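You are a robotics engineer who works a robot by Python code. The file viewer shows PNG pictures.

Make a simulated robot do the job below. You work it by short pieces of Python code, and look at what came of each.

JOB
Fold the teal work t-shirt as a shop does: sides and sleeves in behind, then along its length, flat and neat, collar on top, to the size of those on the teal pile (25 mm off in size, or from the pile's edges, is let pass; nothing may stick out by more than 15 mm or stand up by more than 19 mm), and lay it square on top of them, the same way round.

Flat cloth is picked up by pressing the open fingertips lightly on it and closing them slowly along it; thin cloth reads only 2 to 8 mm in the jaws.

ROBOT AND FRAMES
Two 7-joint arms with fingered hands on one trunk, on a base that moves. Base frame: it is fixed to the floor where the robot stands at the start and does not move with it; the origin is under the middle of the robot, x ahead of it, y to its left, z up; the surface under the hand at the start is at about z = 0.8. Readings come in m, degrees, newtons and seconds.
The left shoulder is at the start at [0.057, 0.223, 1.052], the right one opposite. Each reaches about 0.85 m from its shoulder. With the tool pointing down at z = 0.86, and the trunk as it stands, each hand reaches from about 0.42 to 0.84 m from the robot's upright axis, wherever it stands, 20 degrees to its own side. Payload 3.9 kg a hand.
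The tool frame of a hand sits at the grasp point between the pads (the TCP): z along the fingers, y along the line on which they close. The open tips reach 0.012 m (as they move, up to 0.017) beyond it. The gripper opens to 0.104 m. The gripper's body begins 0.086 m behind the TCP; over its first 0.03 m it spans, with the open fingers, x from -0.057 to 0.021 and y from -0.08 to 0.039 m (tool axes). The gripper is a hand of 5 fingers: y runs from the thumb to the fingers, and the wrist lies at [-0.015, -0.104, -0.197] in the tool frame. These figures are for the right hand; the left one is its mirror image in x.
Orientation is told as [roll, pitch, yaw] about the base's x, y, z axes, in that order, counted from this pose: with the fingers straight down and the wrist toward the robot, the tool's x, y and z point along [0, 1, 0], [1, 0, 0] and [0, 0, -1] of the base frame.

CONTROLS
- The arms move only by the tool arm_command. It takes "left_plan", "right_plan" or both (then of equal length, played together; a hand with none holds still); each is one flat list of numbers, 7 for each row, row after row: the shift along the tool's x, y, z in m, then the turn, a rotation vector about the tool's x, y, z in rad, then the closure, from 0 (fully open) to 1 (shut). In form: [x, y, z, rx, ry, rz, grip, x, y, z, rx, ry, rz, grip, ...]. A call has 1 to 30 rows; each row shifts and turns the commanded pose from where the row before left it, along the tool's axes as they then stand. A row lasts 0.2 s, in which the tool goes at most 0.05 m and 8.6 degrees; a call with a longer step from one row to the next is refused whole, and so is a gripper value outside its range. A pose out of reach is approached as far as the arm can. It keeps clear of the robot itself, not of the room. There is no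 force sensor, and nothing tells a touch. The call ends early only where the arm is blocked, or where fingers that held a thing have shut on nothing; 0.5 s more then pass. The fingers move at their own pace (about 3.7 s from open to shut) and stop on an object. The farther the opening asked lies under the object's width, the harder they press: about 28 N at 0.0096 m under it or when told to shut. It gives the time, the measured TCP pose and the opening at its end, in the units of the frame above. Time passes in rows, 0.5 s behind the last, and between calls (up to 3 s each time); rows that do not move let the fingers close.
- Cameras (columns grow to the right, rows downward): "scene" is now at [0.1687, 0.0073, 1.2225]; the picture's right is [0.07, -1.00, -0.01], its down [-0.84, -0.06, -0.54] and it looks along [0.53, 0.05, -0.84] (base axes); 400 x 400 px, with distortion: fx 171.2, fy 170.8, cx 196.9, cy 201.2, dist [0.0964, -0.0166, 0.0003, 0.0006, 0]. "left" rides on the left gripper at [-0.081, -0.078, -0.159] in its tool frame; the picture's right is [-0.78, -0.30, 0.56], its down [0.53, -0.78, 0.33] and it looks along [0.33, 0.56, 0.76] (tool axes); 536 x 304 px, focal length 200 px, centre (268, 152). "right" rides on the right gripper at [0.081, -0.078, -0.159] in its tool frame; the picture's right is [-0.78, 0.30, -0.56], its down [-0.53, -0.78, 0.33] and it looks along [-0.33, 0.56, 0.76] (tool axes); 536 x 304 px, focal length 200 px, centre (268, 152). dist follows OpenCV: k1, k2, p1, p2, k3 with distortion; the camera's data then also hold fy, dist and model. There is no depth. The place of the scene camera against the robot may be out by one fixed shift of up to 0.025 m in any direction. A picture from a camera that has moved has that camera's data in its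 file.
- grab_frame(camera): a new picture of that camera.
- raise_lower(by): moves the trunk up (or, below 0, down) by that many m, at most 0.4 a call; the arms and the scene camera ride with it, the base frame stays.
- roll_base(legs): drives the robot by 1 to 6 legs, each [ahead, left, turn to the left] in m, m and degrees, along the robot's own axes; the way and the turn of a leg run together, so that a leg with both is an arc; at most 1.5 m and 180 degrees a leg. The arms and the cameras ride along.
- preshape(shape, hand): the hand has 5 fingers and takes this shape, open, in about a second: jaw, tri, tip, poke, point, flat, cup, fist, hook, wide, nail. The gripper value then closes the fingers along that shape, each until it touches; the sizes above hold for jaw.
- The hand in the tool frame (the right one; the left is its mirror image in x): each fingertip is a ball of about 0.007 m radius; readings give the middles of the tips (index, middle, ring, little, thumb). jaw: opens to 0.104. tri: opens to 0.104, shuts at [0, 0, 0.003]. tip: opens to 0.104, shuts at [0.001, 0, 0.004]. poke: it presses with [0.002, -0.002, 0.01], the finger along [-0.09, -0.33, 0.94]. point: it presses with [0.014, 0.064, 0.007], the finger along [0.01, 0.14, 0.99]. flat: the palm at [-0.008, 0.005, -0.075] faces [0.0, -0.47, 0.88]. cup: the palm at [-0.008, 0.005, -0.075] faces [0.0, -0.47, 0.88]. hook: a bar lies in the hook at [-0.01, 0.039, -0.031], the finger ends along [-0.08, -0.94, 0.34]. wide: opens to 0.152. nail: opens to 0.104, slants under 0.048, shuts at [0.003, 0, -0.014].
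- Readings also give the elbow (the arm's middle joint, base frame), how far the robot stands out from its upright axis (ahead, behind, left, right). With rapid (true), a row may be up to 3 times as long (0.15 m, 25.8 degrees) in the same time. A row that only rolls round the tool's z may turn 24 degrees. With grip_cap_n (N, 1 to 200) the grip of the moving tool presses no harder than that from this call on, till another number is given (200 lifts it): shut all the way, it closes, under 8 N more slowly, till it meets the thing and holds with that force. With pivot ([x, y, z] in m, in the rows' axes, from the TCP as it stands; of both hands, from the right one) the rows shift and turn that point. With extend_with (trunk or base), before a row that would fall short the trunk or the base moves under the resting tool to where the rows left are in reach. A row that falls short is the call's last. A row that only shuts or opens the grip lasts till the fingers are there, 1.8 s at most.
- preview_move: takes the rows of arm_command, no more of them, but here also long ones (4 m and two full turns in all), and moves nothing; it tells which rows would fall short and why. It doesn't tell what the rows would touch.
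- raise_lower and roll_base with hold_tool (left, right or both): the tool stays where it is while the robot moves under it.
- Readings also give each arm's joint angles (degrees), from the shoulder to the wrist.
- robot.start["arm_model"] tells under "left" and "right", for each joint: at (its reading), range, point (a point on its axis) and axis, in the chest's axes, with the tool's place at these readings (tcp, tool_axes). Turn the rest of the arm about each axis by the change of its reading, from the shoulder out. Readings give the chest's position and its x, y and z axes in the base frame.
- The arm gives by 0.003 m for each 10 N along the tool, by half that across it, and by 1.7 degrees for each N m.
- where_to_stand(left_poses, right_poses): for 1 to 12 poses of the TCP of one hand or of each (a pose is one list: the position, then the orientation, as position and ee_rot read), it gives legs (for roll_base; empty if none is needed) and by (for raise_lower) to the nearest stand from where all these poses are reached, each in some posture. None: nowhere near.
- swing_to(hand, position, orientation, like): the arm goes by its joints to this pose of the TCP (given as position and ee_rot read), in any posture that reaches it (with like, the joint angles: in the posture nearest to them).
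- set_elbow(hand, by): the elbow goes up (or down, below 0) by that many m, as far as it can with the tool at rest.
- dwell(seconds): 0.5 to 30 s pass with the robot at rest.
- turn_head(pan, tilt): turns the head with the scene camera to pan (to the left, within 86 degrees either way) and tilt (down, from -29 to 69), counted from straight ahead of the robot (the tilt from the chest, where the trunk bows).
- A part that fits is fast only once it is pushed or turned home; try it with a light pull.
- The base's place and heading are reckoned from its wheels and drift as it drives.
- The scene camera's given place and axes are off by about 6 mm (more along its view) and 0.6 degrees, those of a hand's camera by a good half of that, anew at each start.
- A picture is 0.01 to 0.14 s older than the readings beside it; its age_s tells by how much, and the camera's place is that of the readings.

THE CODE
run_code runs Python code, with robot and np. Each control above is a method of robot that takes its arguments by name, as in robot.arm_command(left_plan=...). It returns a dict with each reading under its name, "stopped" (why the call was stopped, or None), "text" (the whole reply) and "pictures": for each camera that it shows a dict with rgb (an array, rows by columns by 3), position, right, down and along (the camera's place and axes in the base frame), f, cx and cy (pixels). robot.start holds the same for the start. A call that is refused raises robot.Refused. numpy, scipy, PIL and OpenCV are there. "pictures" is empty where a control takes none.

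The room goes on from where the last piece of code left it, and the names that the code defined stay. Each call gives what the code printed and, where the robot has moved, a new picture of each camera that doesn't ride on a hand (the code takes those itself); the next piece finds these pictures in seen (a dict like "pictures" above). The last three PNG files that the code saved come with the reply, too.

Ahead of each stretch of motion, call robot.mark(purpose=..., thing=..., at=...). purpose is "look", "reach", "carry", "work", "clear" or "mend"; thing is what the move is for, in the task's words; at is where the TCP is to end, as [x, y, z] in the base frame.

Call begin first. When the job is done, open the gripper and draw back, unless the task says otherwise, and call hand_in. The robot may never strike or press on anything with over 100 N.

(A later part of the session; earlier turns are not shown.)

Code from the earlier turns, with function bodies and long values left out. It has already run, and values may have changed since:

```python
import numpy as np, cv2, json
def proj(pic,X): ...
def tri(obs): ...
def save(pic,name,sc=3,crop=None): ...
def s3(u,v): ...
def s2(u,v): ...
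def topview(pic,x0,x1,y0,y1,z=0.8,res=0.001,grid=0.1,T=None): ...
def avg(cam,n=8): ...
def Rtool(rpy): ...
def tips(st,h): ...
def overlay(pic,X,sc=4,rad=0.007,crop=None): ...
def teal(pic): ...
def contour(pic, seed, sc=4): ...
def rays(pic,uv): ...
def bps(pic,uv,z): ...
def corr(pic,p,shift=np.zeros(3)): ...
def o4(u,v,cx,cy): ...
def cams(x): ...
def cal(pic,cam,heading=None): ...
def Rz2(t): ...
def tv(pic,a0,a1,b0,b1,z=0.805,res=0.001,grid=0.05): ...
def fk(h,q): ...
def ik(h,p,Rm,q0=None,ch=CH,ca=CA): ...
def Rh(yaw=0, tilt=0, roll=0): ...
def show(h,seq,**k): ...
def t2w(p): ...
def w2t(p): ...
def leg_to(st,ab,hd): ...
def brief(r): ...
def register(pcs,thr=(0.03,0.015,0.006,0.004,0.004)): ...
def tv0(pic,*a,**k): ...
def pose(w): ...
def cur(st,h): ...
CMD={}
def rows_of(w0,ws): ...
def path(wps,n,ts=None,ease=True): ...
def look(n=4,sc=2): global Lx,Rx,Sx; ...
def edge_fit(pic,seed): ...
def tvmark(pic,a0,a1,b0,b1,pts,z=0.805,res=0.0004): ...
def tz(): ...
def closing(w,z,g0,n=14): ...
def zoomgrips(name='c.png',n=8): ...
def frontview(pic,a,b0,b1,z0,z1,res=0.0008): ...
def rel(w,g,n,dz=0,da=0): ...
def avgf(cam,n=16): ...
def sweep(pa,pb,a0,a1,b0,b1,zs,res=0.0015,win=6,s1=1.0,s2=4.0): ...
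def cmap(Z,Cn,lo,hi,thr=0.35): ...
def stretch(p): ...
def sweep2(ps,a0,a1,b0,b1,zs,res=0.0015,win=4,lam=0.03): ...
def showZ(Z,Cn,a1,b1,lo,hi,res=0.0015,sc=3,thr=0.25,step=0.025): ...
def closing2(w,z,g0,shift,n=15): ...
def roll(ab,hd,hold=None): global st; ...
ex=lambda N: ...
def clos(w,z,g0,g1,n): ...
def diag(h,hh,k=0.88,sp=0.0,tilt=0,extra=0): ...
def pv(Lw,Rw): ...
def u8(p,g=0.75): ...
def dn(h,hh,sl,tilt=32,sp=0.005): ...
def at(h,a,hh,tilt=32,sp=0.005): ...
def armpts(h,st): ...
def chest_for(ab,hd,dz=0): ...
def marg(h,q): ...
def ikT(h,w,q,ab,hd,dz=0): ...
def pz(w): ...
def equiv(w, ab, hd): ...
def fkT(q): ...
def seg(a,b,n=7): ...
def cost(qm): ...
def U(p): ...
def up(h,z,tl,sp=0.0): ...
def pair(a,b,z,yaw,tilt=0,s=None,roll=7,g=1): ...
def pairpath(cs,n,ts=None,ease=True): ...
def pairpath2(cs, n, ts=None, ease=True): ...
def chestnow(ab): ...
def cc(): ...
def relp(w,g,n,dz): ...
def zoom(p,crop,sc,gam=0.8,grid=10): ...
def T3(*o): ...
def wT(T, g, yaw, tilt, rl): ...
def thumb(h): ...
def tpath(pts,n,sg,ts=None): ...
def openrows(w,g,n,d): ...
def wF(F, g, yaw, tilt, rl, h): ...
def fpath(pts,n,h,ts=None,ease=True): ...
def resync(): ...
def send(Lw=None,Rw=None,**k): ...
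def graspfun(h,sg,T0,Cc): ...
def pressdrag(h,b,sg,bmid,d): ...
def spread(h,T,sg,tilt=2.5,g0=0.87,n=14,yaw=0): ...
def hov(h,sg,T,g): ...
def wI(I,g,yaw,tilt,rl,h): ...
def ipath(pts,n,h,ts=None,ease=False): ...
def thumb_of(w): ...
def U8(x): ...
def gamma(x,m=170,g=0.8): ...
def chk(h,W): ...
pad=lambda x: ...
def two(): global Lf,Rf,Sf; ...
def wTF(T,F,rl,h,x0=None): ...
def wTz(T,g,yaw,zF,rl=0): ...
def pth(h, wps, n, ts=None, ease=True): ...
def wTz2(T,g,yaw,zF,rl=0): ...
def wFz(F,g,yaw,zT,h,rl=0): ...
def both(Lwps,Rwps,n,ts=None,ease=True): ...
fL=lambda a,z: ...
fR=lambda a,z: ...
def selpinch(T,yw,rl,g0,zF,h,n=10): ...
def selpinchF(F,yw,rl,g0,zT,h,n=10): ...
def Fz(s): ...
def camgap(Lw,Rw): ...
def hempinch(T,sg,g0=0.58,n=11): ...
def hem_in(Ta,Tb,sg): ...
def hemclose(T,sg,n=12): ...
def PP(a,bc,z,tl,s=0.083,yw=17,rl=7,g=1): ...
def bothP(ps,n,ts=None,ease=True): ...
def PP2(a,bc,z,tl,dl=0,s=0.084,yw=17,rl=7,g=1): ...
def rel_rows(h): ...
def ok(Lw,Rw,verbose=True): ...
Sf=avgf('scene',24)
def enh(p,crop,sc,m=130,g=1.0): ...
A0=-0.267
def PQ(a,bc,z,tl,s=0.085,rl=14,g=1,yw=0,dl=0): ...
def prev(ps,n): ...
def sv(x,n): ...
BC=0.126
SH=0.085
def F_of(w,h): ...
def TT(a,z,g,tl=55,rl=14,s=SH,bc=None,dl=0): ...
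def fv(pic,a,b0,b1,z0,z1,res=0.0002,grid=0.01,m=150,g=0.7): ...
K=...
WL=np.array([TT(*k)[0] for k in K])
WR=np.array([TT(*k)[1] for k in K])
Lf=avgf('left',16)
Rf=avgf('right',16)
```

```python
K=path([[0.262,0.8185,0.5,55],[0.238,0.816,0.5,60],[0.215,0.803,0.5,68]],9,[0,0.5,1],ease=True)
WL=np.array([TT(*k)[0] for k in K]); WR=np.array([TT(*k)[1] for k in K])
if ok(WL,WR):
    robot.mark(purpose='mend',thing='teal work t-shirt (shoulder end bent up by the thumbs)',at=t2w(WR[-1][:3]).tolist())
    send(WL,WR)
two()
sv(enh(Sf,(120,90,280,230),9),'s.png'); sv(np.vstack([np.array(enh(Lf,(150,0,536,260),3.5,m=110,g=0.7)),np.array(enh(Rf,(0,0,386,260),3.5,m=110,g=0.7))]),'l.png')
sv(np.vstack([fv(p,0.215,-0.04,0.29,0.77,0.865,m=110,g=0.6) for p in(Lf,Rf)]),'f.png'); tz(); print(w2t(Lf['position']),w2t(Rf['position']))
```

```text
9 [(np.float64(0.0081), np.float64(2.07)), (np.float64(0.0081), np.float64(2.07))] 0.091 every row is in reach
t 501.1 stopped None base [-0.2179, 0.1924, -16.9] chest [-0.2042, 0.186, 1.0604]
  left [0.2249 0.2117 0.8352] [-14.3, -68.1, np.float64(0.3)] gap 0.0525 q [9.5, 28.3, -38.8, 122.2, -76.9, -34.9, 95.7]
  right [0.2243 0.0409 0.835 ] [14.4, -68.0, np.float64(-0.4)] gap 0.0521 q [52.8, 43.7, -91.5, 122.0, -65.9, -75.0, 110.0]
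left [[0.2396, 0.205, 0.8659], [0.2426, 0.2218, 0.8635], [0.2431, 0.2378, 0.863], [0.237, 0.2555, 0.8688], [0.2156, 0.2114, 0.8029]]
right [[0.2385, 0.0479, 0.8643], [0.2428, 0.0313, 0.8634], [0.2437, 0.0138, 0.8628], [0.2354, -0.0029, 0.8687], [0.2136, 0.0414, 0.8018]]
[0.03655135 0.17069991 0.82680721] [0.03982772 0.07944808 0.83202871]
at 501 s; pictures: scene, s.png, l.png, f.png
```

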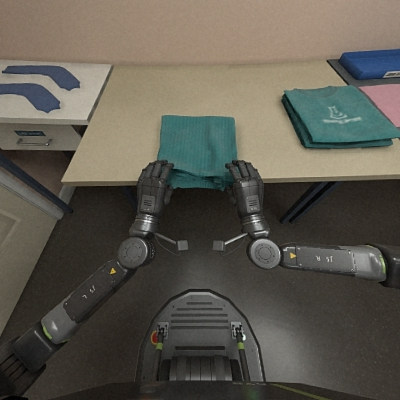

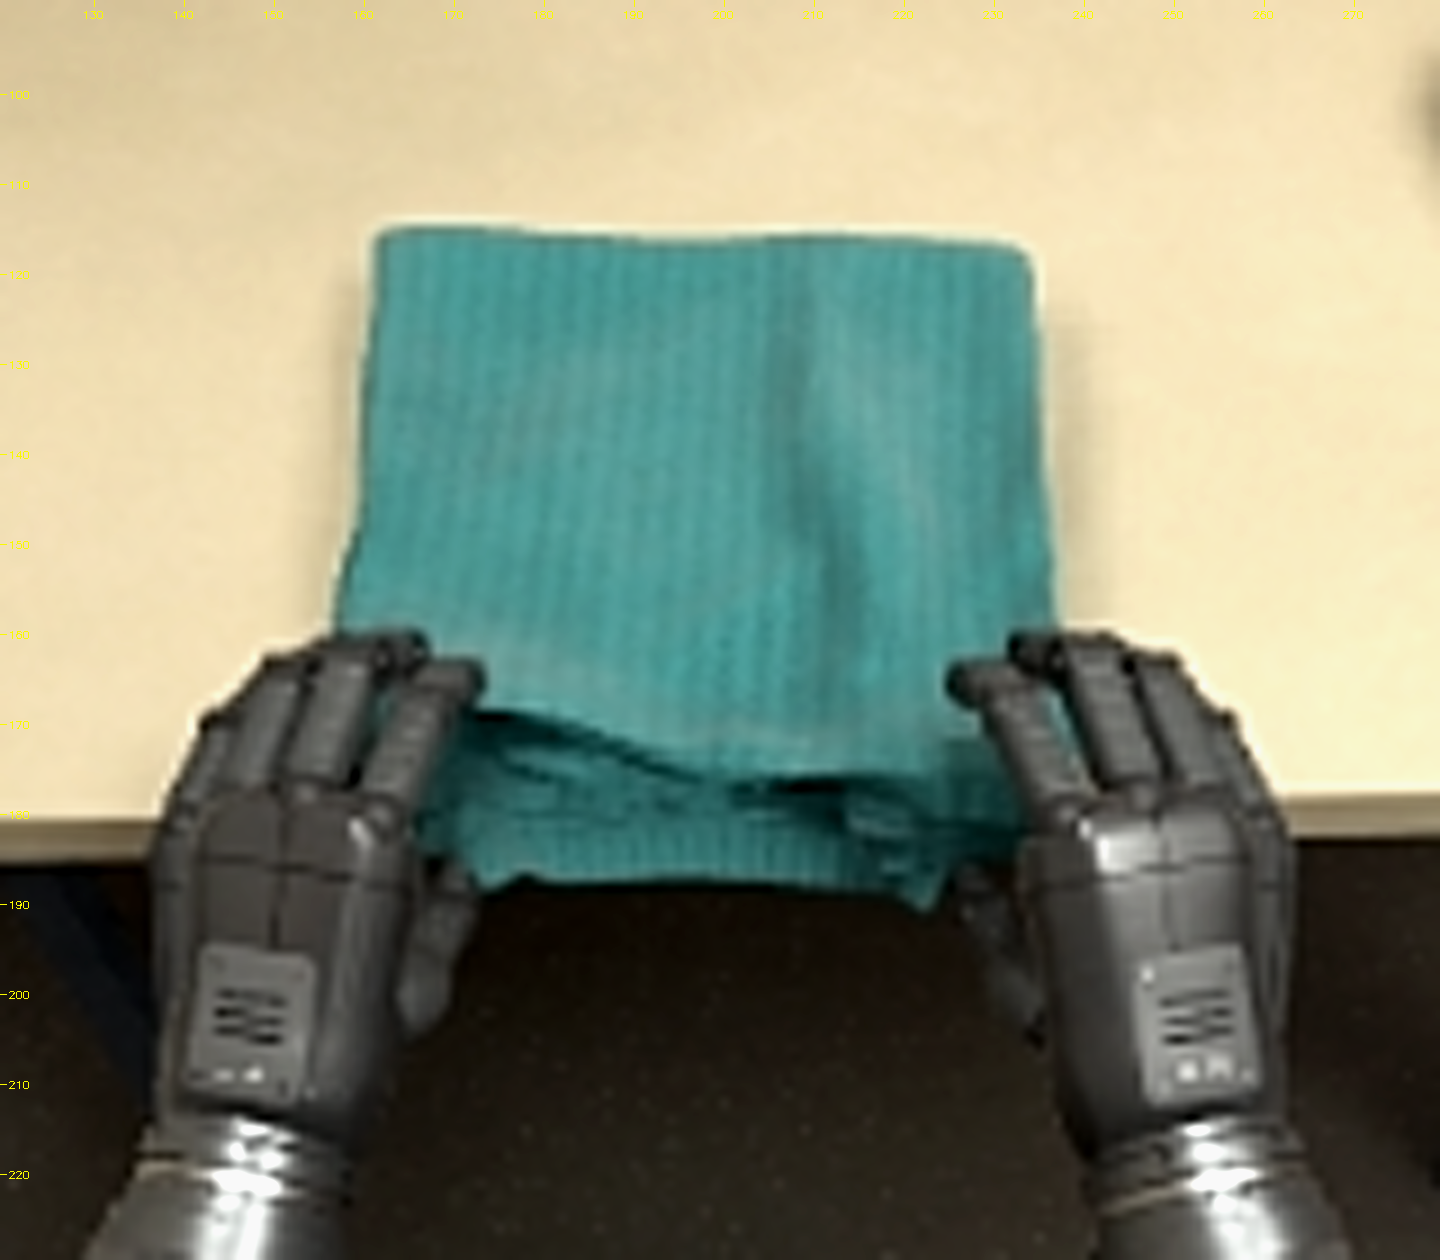

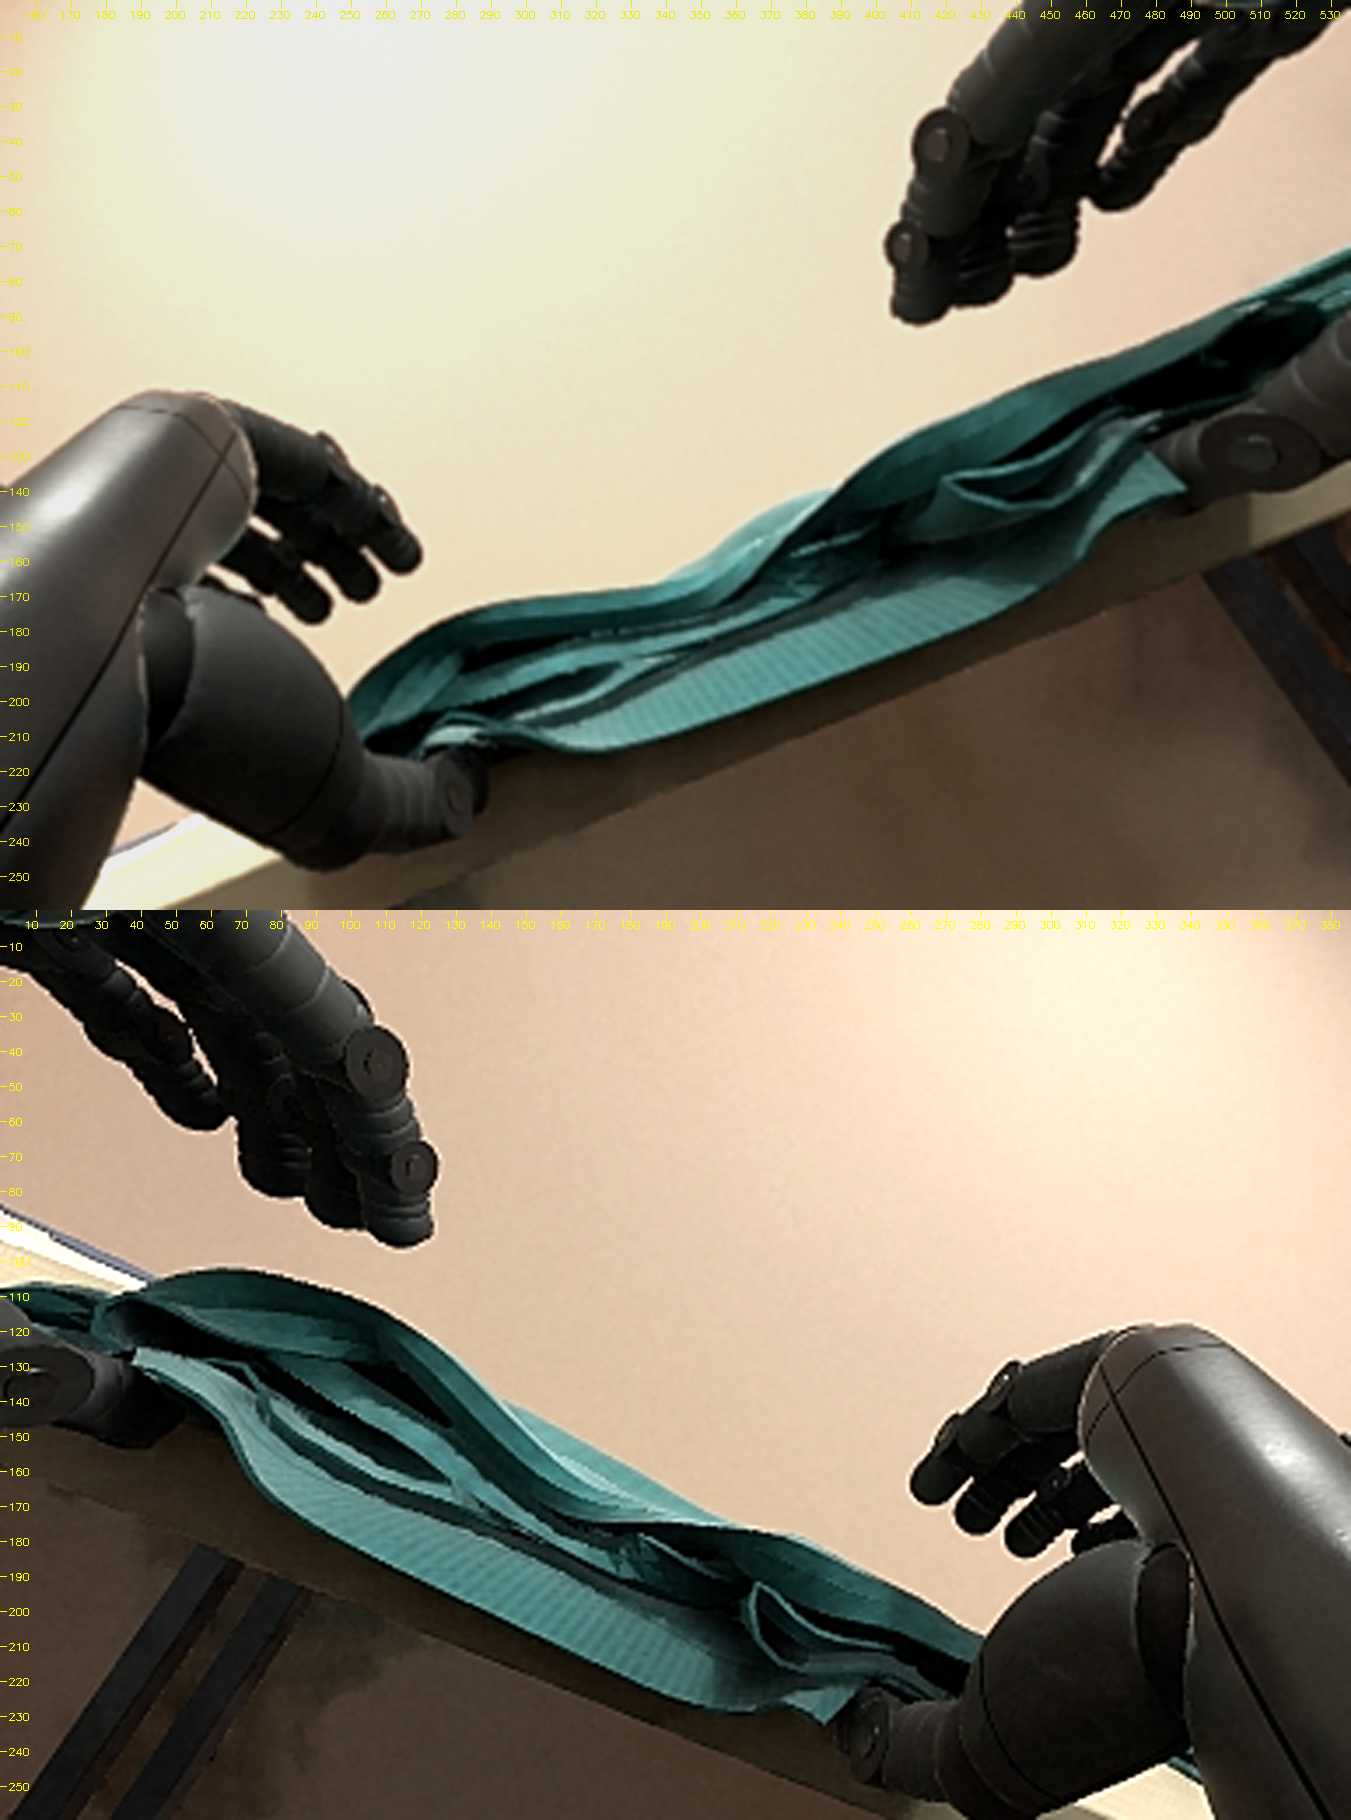

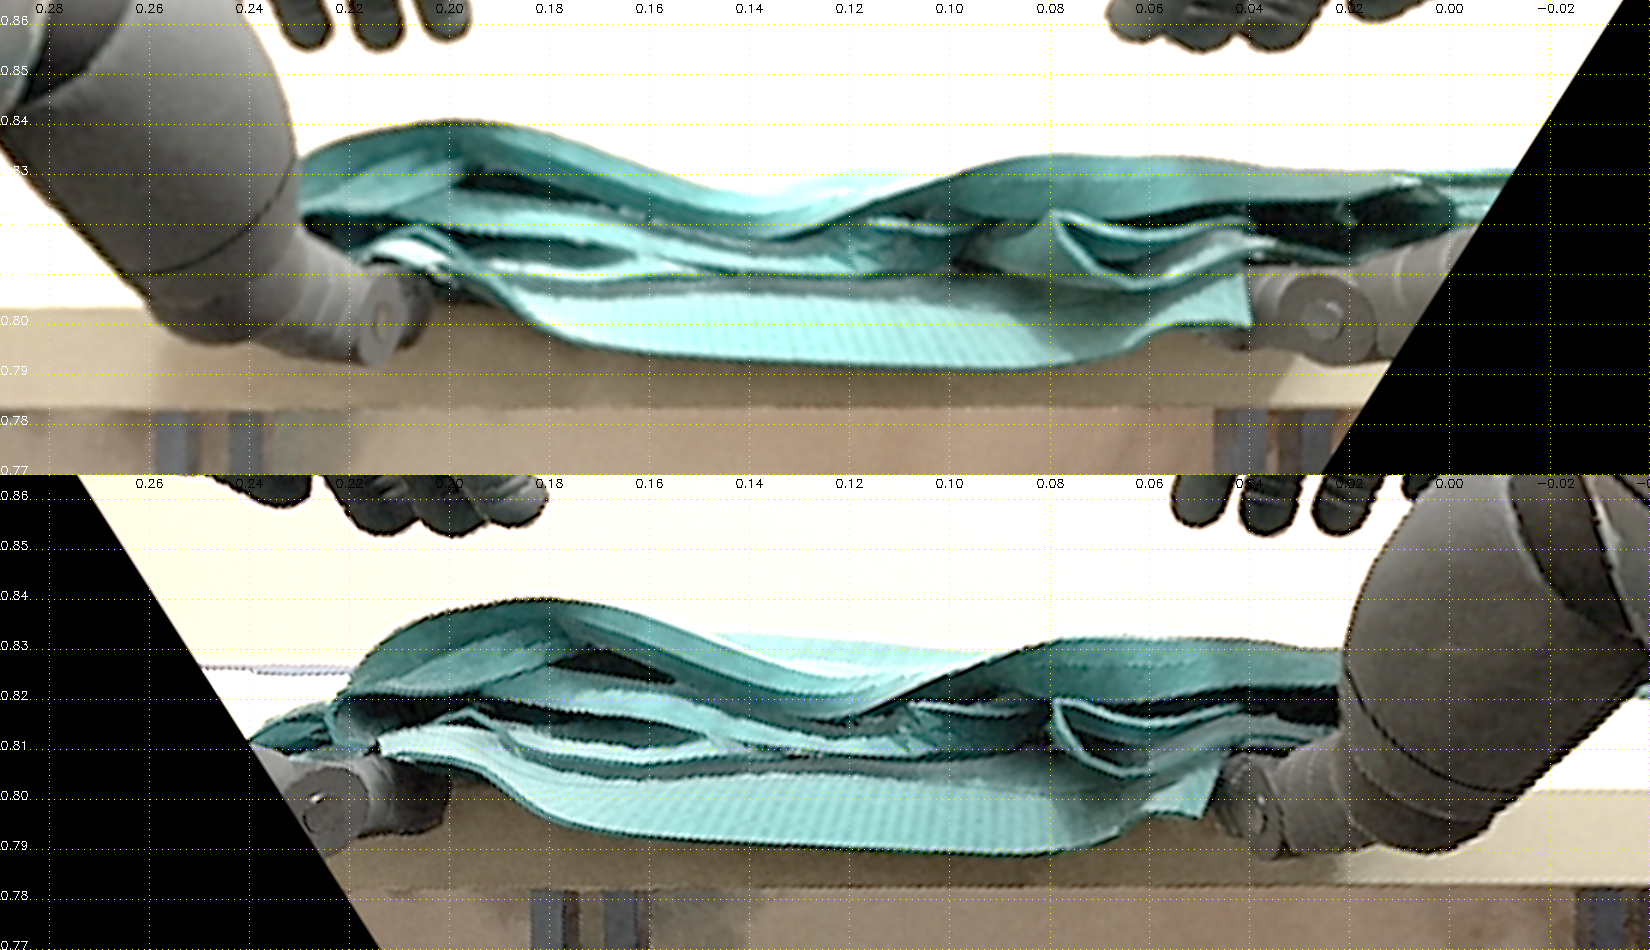

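```python
def short(r): return 'ok' if r.startswith('every') else ' | '.join(x[:110] for x in r.split('\n'))
for rl in(35,45,55,65):
    s=0.097
    g1=prev([PQ(0.23,BC,0.82,75,s=0.14,rl=rl,g=0.3),PQ(0.235,BC,0.81,80,s=s,rl=rl,g=0.3)],10)
    print(rl,'grasp',short(g1[1]))
    for tf in(-55,-65,-75):
        r=prev([PQ(0.235,BC,0.81,80,s=s,rl=rl),PQ(0.28,BC,0.9,55,s=s,rl=rl),PQ(0.33,BC,1.02,25,s=s,rl=rl),PQ(0.34,BC,1.15,0,s=s,rl=rl),PQ(A0+0.46,BC,1.15,0,s=s,rl=rl),PQ(A0+0.46,BC,1.11,-10,s=s,rl=rl),PQ(A0+0.52,BC,1.0,-35,s=s,rl=rl),PQ(A0+0.56,BC,0.87,tf,s=s,rl=rl)],28)
        print('  ',tf,r[0],short(r[1]))
```

```text
35 grasp ok
   -55 0.154 ok
   -65 0.154 ok
   -75 0.154 ok
45 grasp ok
   -55 0.18 left hand would fall short: row 12 (row 12: joint 3 at its end (1 is at the shoulder); short by 0.024 m and 5. | right hand would fall short: row 12 (row 12: joint 3 at its end (1 is at the shoulder); short by 0.023 m and 4
   -65 0.18 left hand would fall short: row 12 (row 12: joint 3 at its end (1 is at the shoulder); short by 0.024 m and 5. | right hand would fall short: row 12 (row 12: joint 3 at its end (1 is at the shoulder); short by 0.023 m and 4
   -75 0.18 left hand would fall short: row 12 (row 12: joint 3 at its end (1 is at the shoulder); short by 0.024 m and 5. | right hand would fall short: row 12 (row 12: joint 3 at its end (1 is at the shoulder); short by 0.023 m and 4
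55 grasp left hand would fall short: row 4, 5, 6, 7, 8, 9, 10 (row 4: joint 7 at its end (1 is at the shoulder); short  | right hand would fall short: row 4, 5, 6, 7, 8, 9, 10 (row 4: joint 7 at its end (1 is at the shoulder); short
   -55 0.206 left hand would fall short: row 3, 4, 5, 6, 7, 8, 9, 10, 11, 12, 13, 14, 15, 16 (row 3: joint 7 at its end (1  | right hand would fall short: row 4, 5, 6, 7, 8, 9, 10, 11, 12, 13, 14, 15, 16, 17, 18, 19, 20, 21, 22, 23, 24,
   -65 0.206 left hand would fall short: row 3, 4, 5, 6, 7, 8, 9, 10, 11, 12, 13, 14, 15, 16 (row 3: joint 7 at its end (1  | right hand would fall short: row 4, 5, 6, 7, 8, 9, 10, 11, 12, 13, 14, 15, 16, 17, 18, 19, 20, 21, 22, 23, 24,
   -75 0.206 left hand would fall short: row 3, 4, 5, 6, 7, 8, 9, 10, 11, 12, 13, 14, 15, 16 (row 3: joint 7 at its end (1  | right hand would fall short: row 4, 5, 6, 7, 8, 9, 10, 11, 12, 13, 14, 15, 16, 17, 18, 19, 20, 21, 22, 23, 24,
65 grasp left hand would fall short: row 3, 4, 5, 6, 7, 8, 9, 10 (row 3: joint 7 at its end (1 is at the shoulder); sho | right hand would fall short: row 3, 4, 5, 6, 7, 8, 9, 10 (row 3: joint 7 at its end (1 is at the shoulder); sh
   -55 0.232 left hand would fall short: row 3, 4, 5, 6, 7, 8, 9, 10, 11, 12, 13, 14, 15, 16, 17, 18, 19, 20, 21, 22, 23, 2 | right hand would fall short: row 3, 4, 5, 6, 7, 8, 9, 10, 11, 12, 13, 14, 15, 16, 17, 18, 19 (row 3: joint 7 a
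   -65 0.232 left hand would fall short: row 3, 4, 5, 6, 7, 8, 9, 10, 11, 12, 13, 14, 15, 16, 17, 18, 19, 20, 21, 22, 23, 2 | right hand would fall short: row 3, 4, 5, 6, 7, 8, 9, 10, 11, 12, 13, 14, 15, 16, 17, 18, 19 (row 3: joint 7 a
   -75 0.232 left hand would fall short: row 3, 4, 5, 6, 7, 8, 9, 10, 11, 12, 13, 14, 15, 16, 17, 18, 19, 20, 21, 22, 23, 2 | right hand would fall short: row 3, 4, 5, 6, 7, 8, 9, 10, 11, 12, 13, 14, 15, 16, 17, 18, 19 (row 3: joint 7 a
at 501 s; pictures: scene
```

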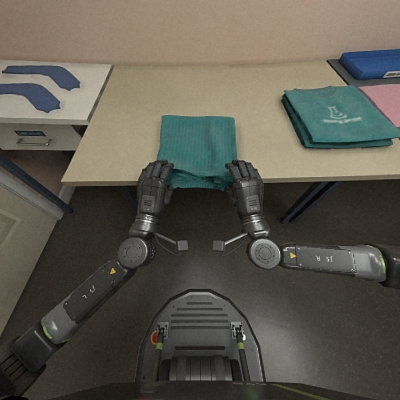

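```python
def FF(a,z,g,tl=55,rl=14,s=SH,bc=None,dl=0,dz=0):
    bc=BC if bc is None else bc
    return wF([a+dl,bc+s,z+dz],g,0,tl,-rl,'left'),wF([a,bc-s,z],g,0,tl,rl,'right')
f0=F_of(CMD['right'],'right'); print(f0)
K=path([[f0[0],f0[2],0.5,68,14,BC-f0[1]],[0.256,0.856,0.15,63,14,0.085],[0.282,0.845,0,56,14,0.083],[0.292,0.830,0,54,14,0.082],[0.292,0.8180,0,54,14,0.082]],16,[0,0.35,0.62,0.8,1])
WL=np.array([FF(*k)[0] for k in K]); WR=np.array([FF(*k)[1] for k in K])
print(np.round([thumb_of(w)[[0,2]] for w in WR[1::2]],3).tolist())
if ok(WL,WR):
    robot.mark(purpose='work',thing='teal work t-shirt (slide the packet to the table edge)',at=t2w(FF(0.25,0.818,0,54)[1][:3]).tolist())
    send(WL,WR); print(np.round(WL[-1],4),np.round(WR[-1],4)); tz()
two()
sv(enh(Sf,(120,90,280,230),9),'s.png'); sv(np.vstack([np.array(enh(Lf,(150,0,536,280),3.5,m=110,g=0.7)),np.array(enh(Rf,(0,0,386,280),3.5,m=110,g=0.7))]),'l.png')
```

```text
[0.24200887 0.03893714 0.86434954]
[[0.212, 0.794], [0.209, 0.78], [0.207, 0.766], [0.209, 0.754], [0.216, 0.745], [0.22, 0.734], [0.22, 0.727], [0.22, 0.723]]
16 [(np.float64(0.0077), np.float64(2.46)), (np.float64(0.0077), np.float64(2.46))] 0.081 every row is in reach
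t 504.7 stopped None base [-0.2179, 0.1924, -16.9] chest [-0.2045, 0.1861, 1.061]
  left [0.2536 0.2064 0.7725] [-14.2, -54.2, np.float64(0.3)] gap 0.0987 q [14.8, 27.5, -41.1, 116.0, -54.8, -37.2, 83.6]
  right [0.2528 0.0453 0.7729] [14.4, -54.2, np.float64(-0.5)] gap 0.1021 q [54.2, 41.4, -90.7, 115.8, -50.9, -69.3, 111.3]
[  0.2537   0.2065   0.7729   0.      54.     -14.       0.    ] [2.537e-01 4.550e-02 7.729e-01 0.000e+00 5.400e+01 1.400e+01 0.000e+00]
left [[0.2892, 0.2004, 0.8191], [0.2931, 0.216, 0.8164], [0.2949, 0.2338, 0.8175], [0.2808, 0.2528, 0.8233], [0.2192, 0.2051, 0.7237]]
right [[0.2886, 0.0513, 0.8202], [0.2925, 0.0354, 0.8168], [0.2939, 0.0179, 0.8175], [0.279, -0.0012, 0.824], [0.2198, 0.0462, 0.7236]]
at 505 s; pictures: scene, s.png, l.png
```

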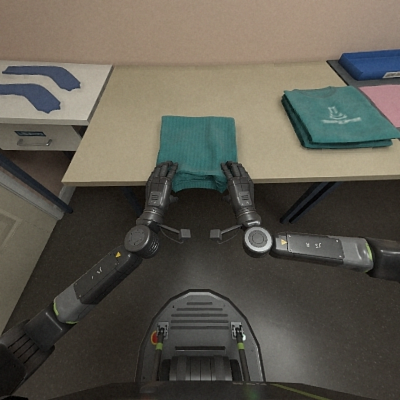

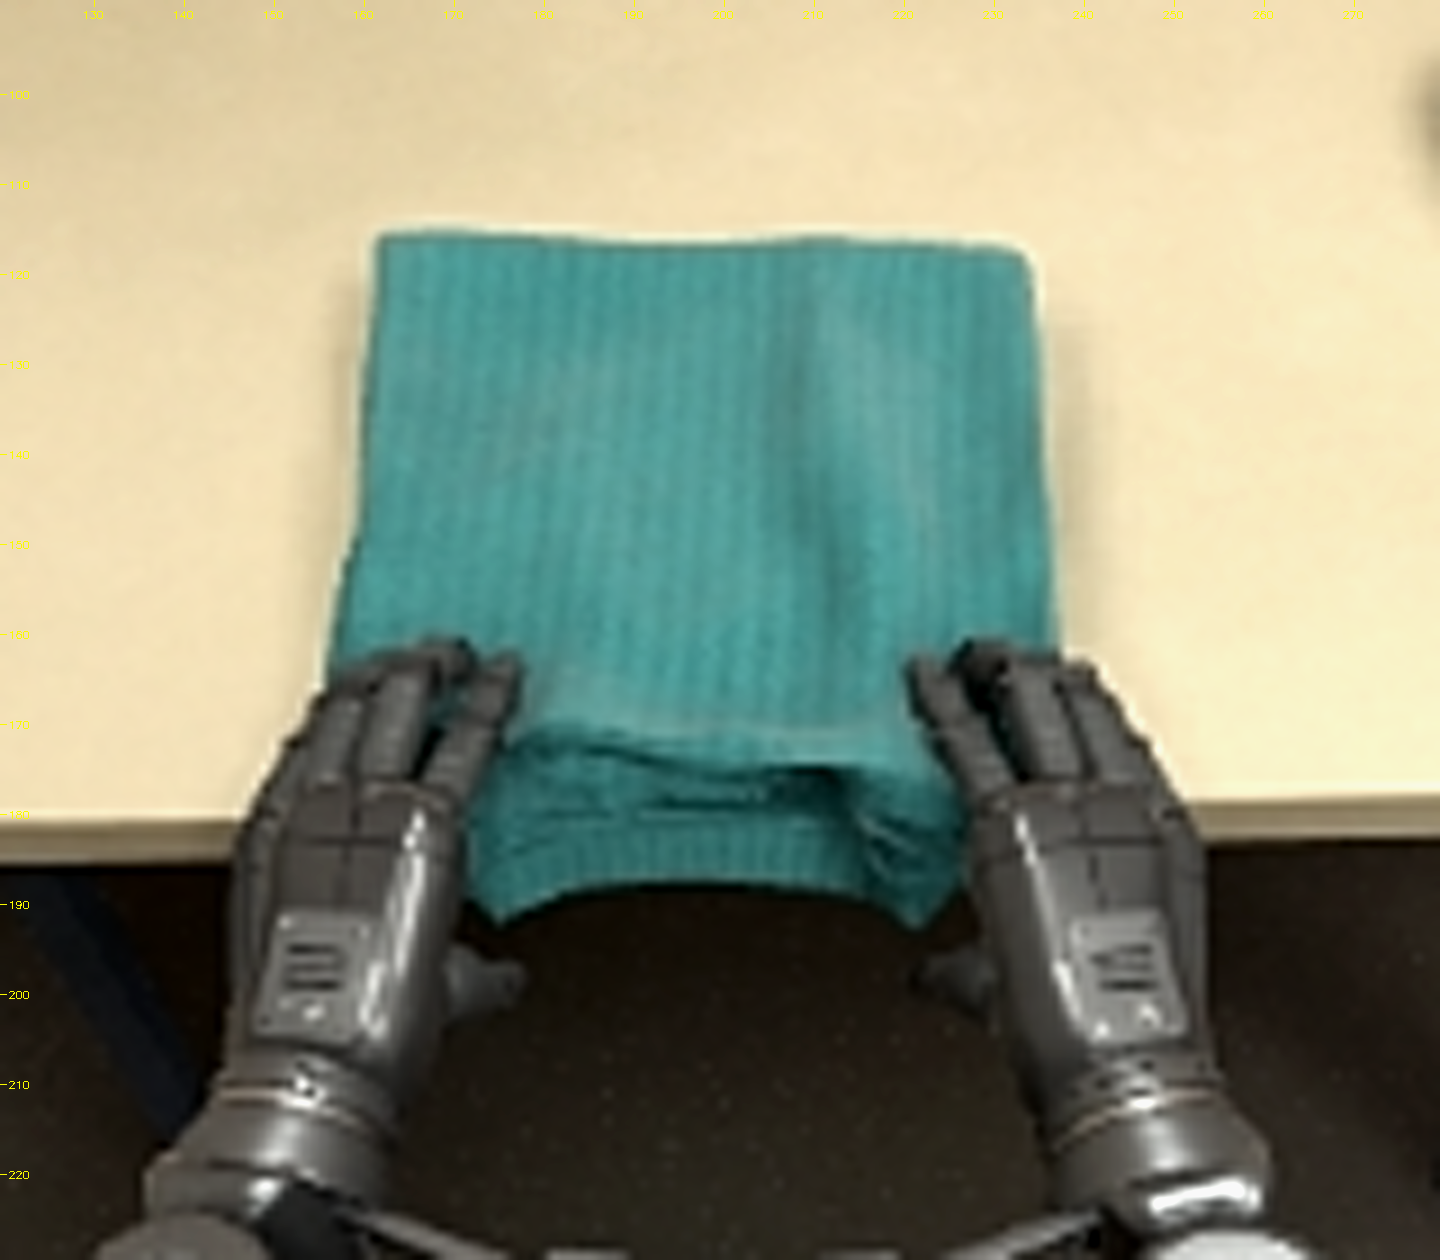

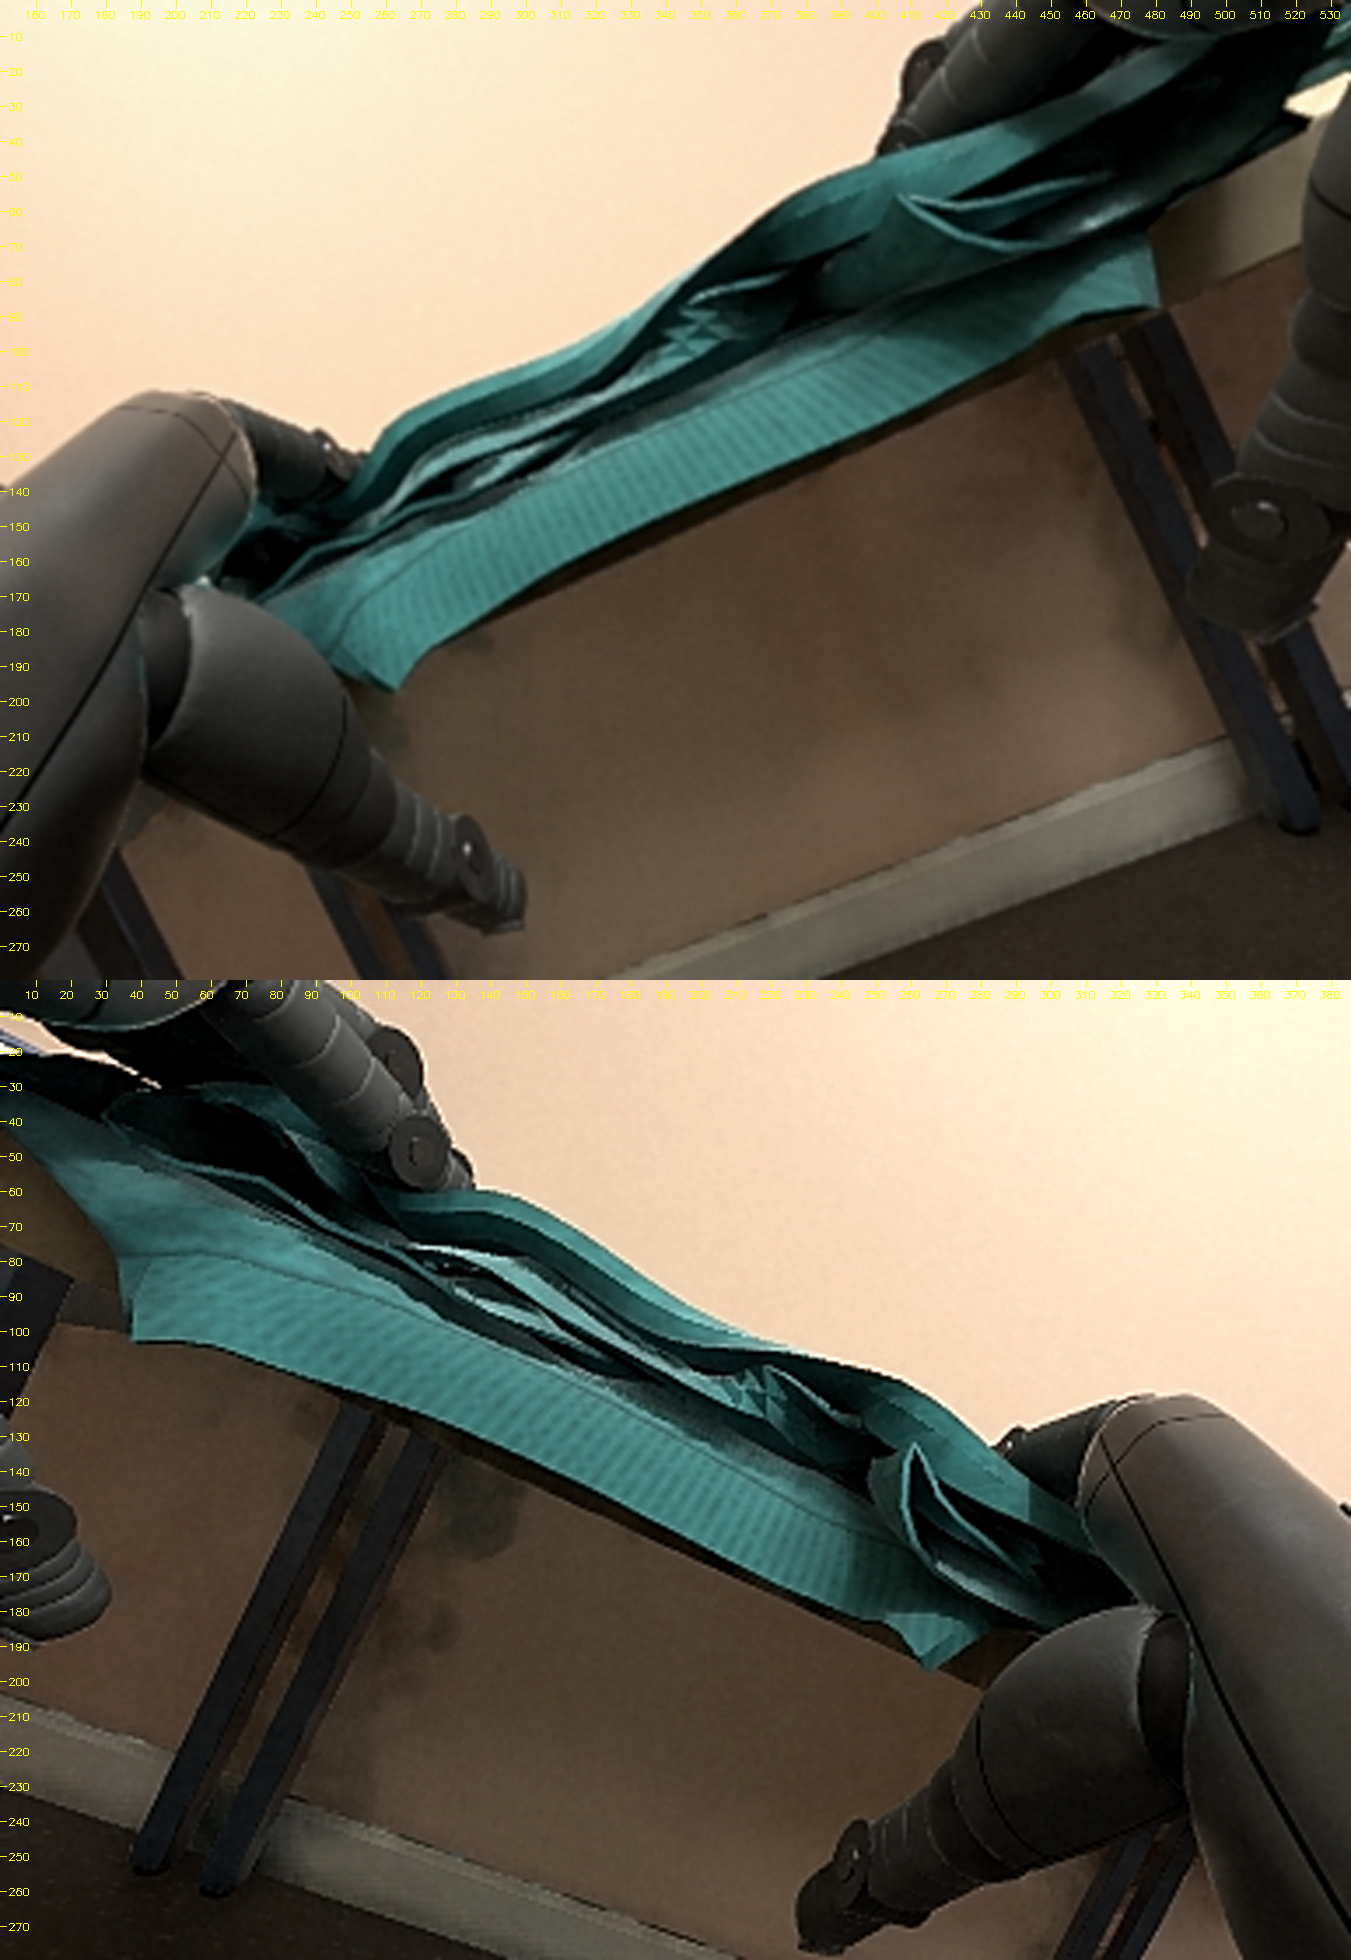

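```python
S_before=Sf
K=path([[0.292,0.8180,0,54,14,0.082],[0.271,0.8170,0,54,14,0.082]],5)
WL=np.array([FF(*k)[0] for k in K]); WR=np.array([FF(*k)[1] for k in K])
if ok(WL,WR): send(WL,WR); tz()
two()
sv(np.hstack([tv(p,0.15,0.60,-0.05,0.32,z=0.82,res=0.0005,grid=0.025) for p in(S_before,Sf)]),'s.png'); sv(np.vstack([np.array(enh(Lf,(150,0,536,280),3.5,m=110,g=0.7)),np.array(enh(Rf,(0,0,386,280),3.5,m=110,g=0.7))]),'l.png')
```

```text
5 [(np.float64(0.0055), np.float64(0.0)), (np.float64(0.0055), np.float64(0.0))] 0.081 every row is in reach
t 506.2 stopped None base [-0.2179, 0.1924, -16.9] chest [-0.2043, 0.1861, 1.0605]
  left [0.2324 0.2067 0.7716] [-14.1, -54.2, np.float64(0.2)] gap 0.0987 q [12.0, 28.8, -41.8, 119.1, -57.1, -38.6, 84.4]
  right [0.2314 0.0451 0.772 ] [14.4, -54.1, np.float64(-0.4)] gap 0.0991 q [52.1, 42.3, -91.2, 119.0, -52.7, -71.4, 110.0]
left [[0.268, 0.2006, 0.8182], [0.2727, 0.2167, 0.817], [0.2737, 0.2341, 0.8166], [0.2596, 0.2531, 0.8224], [0.198, 0.2055, 0.7228]]
right [[0.2673, 0.051, 0.8192], [0.2712, 0.0354, 0.8166], [0.2726, 0.0177, 0.8165], [0.2578, -0.0014, 0.8231], [0.1983, 0.0459, 0.7227]]
at 506 s; pictures: scene, s.png, l.png
```

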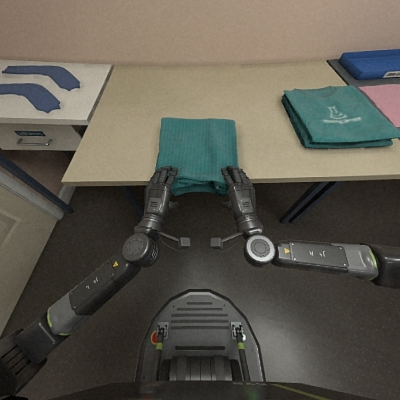

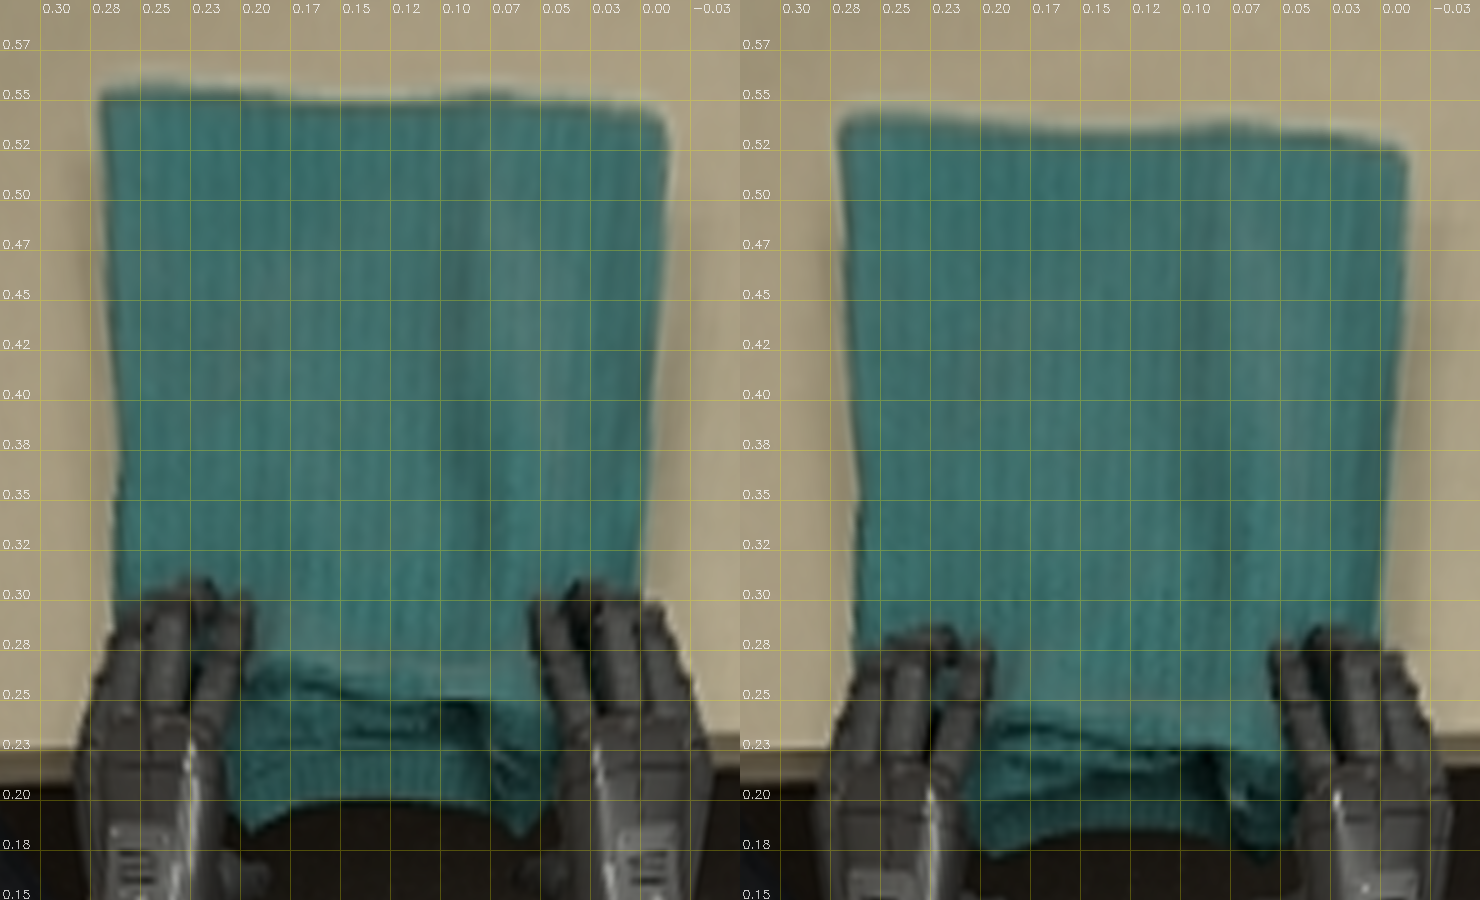

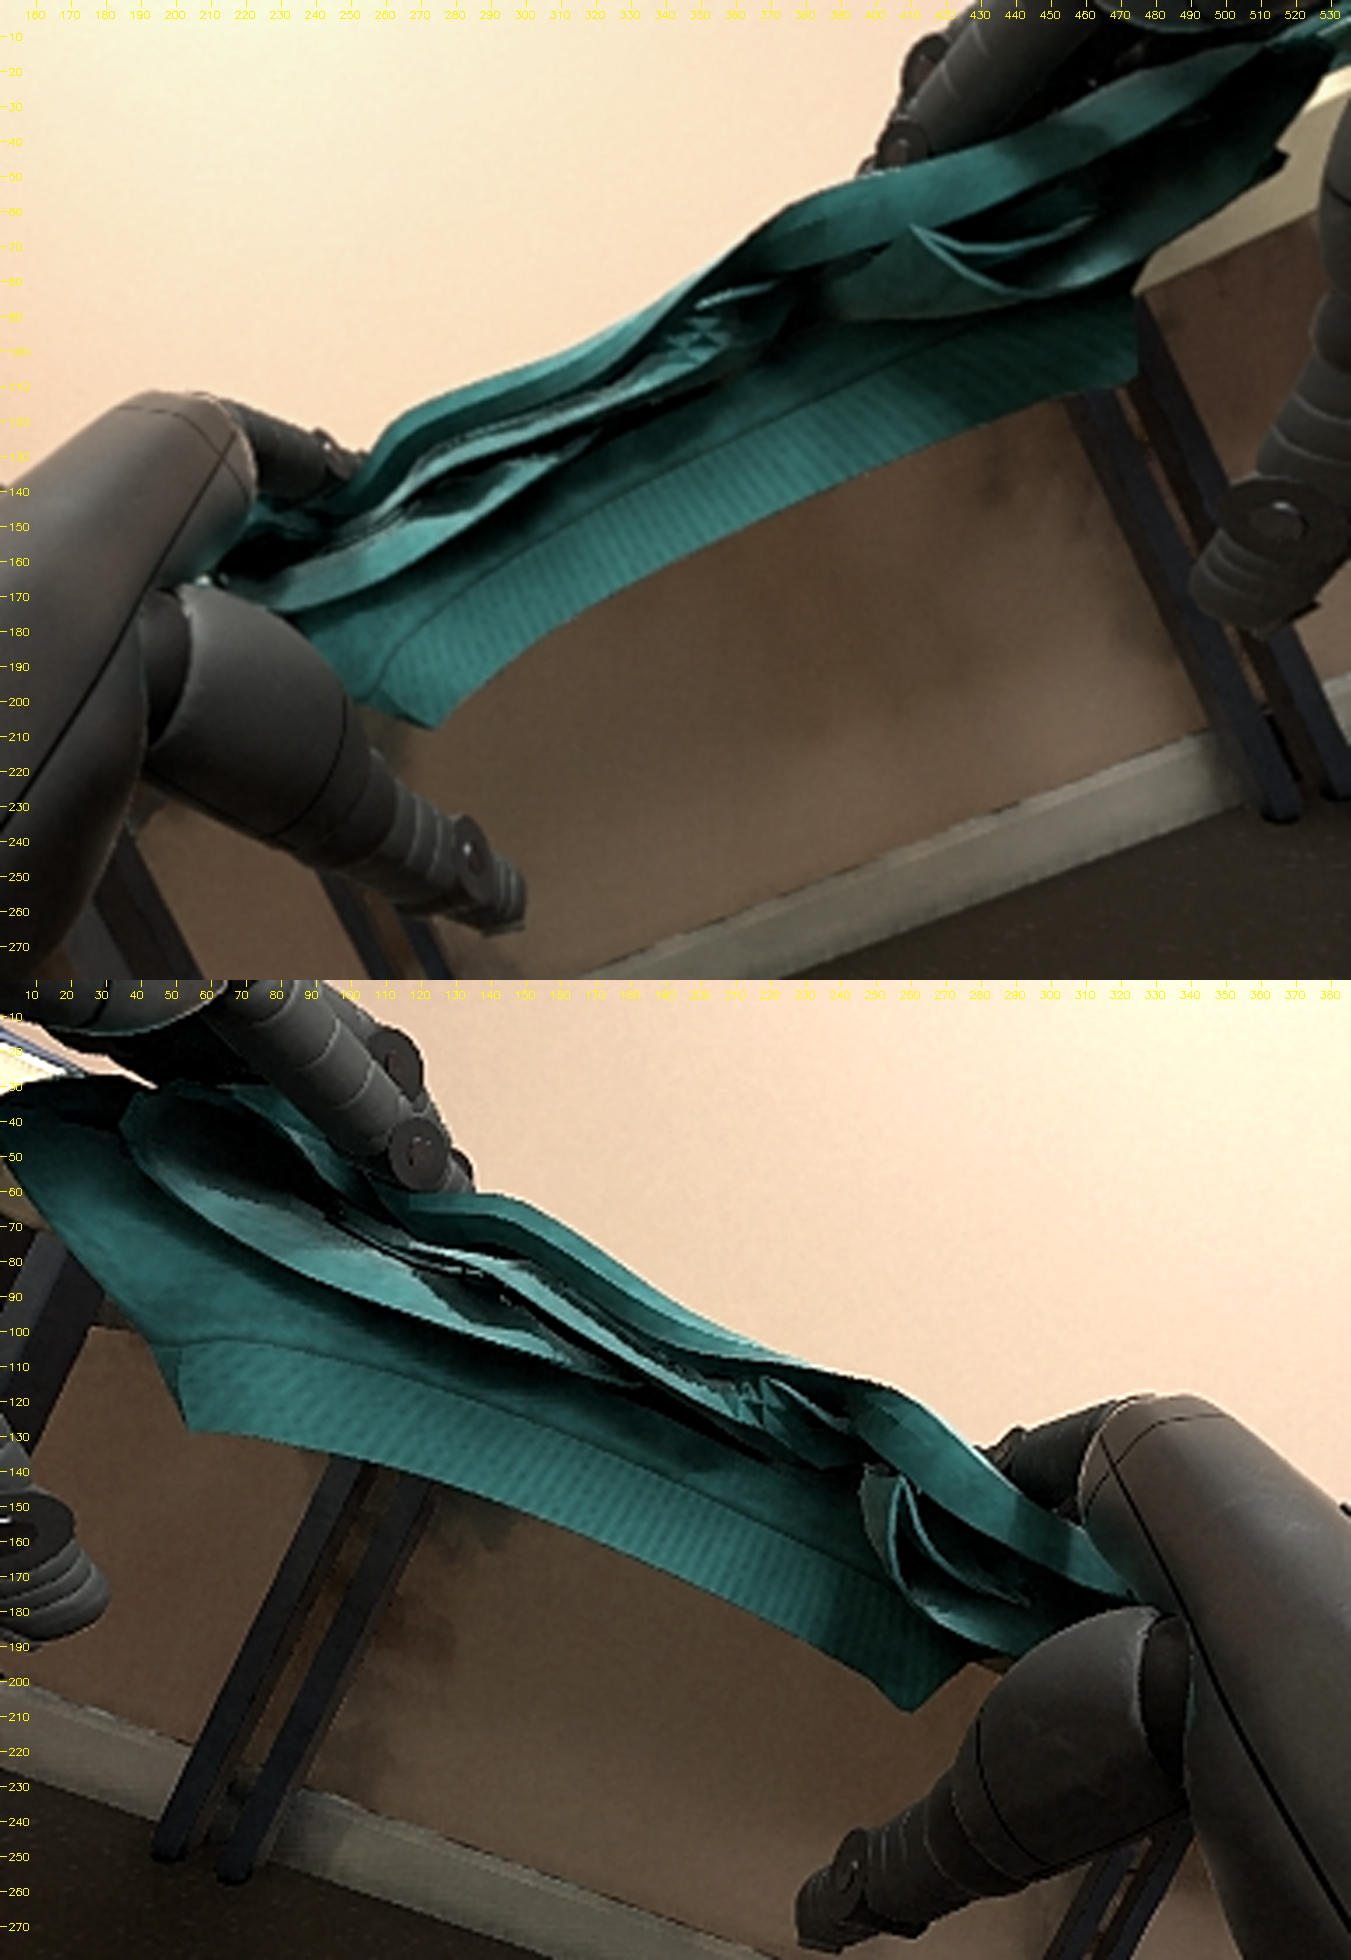

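```python
K=path([[0.271,0.8170,0,54,14,0.082,BC,0],[0.250,0.8165,0,54,14,0.082,BC,-0.003]],5)
WL=np.array([FF(*k)[0] for k in K]); WR=np.array([FF(*k)[1] for k in K])
if ok(WL,WR): send(WL,WR); tz()
two()
sv(np.hstack([tv(p,0.12,0.60,-0.05,0.32,z=0.82,res=0.0005,grid=0.025) for p in(S_before,Sf)]),'s.png'); sv(np.vstack([np.array(enh(Lf,(150,0,536,280),3.5,m=110,g=0.7)),np.array(enh(Rf,(0,0,386,280),3.5,m=110,g=0.7))]),'l.png')
sv(np.vstack([fv(p,0.21,-0.04,0.29,0.72,0.85,m=110,g=0.6) for p in(Lf,Rf)]),'f.png'); print(w2t(Lf['position']),w2t(Rf['position']))
```

```text
5 [(np.float64(0.0063), np.float64(0.0)), (np.float64(0.0055), np.float64(0.0))] 0.081 every row is in reach
t 507.6 stopped None base [-0.2179, 0.1924, -16.9] chest [-0.2048, 0.1862, 1.0609]
  left [0.208  0.2069 0.7716] [-14.2, -54.2, np.float64(0.3)] gap 0.0987 q [7.9, 29.4, -41.7, 122.3, -60.0, -39.2, 84.9]
  right [0.2105 0.0451 0.7714] [14.4, -54.2, np.float64(-0.4)] gap 0.0991 q [51.0, 42.8, -93.0, 121.6, -54.7, -74.2, 109.4]
left [[0.2437, 0.2009, 0.8182], [0.2479, 0.2163, 0.8157], [0.2479, 0.2338, 0.8161], [0.2352, 0.2534, 0.8224], [0.1737, 0.2056, 0.7228]]
right [[0.2464, 0.051, 0.8187], [0.2508, 0.0352, 0.8154], [0.2515, 0.0184, 0.8161], [0.2369, -0.0014, 0.8225], [0.1776, 0.0459, 0.7221]]
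Traceback (most recent call last):
  File "code211", line 6, in <module>
    sv(np.vstack([fv(p,0.21,-0.04,0.29,0.72,0.85,m=110,g=0.6) for p in(Lf,Rf)]),'f.png'); print(w2t(Lf['position']),w2t(Rf['position']))
                  ~~^^^^^^^^^^^^^^^^^^^^^^^^^^^^^^^^^^^^^^^^^
  File "code204", line 7, in fv
    y=int((z1-z)/res); im[y,::6]=(255,255,0); cv2.putText(im,f'{z:.2f}',(0,y),0,0.4,(255,255,255),1)
                       ~~^^^^^^^
IndexError: index 650 is out of bounds for axis 0 with size 650
at 509 s; pictures: scene, s.png, l.png
```

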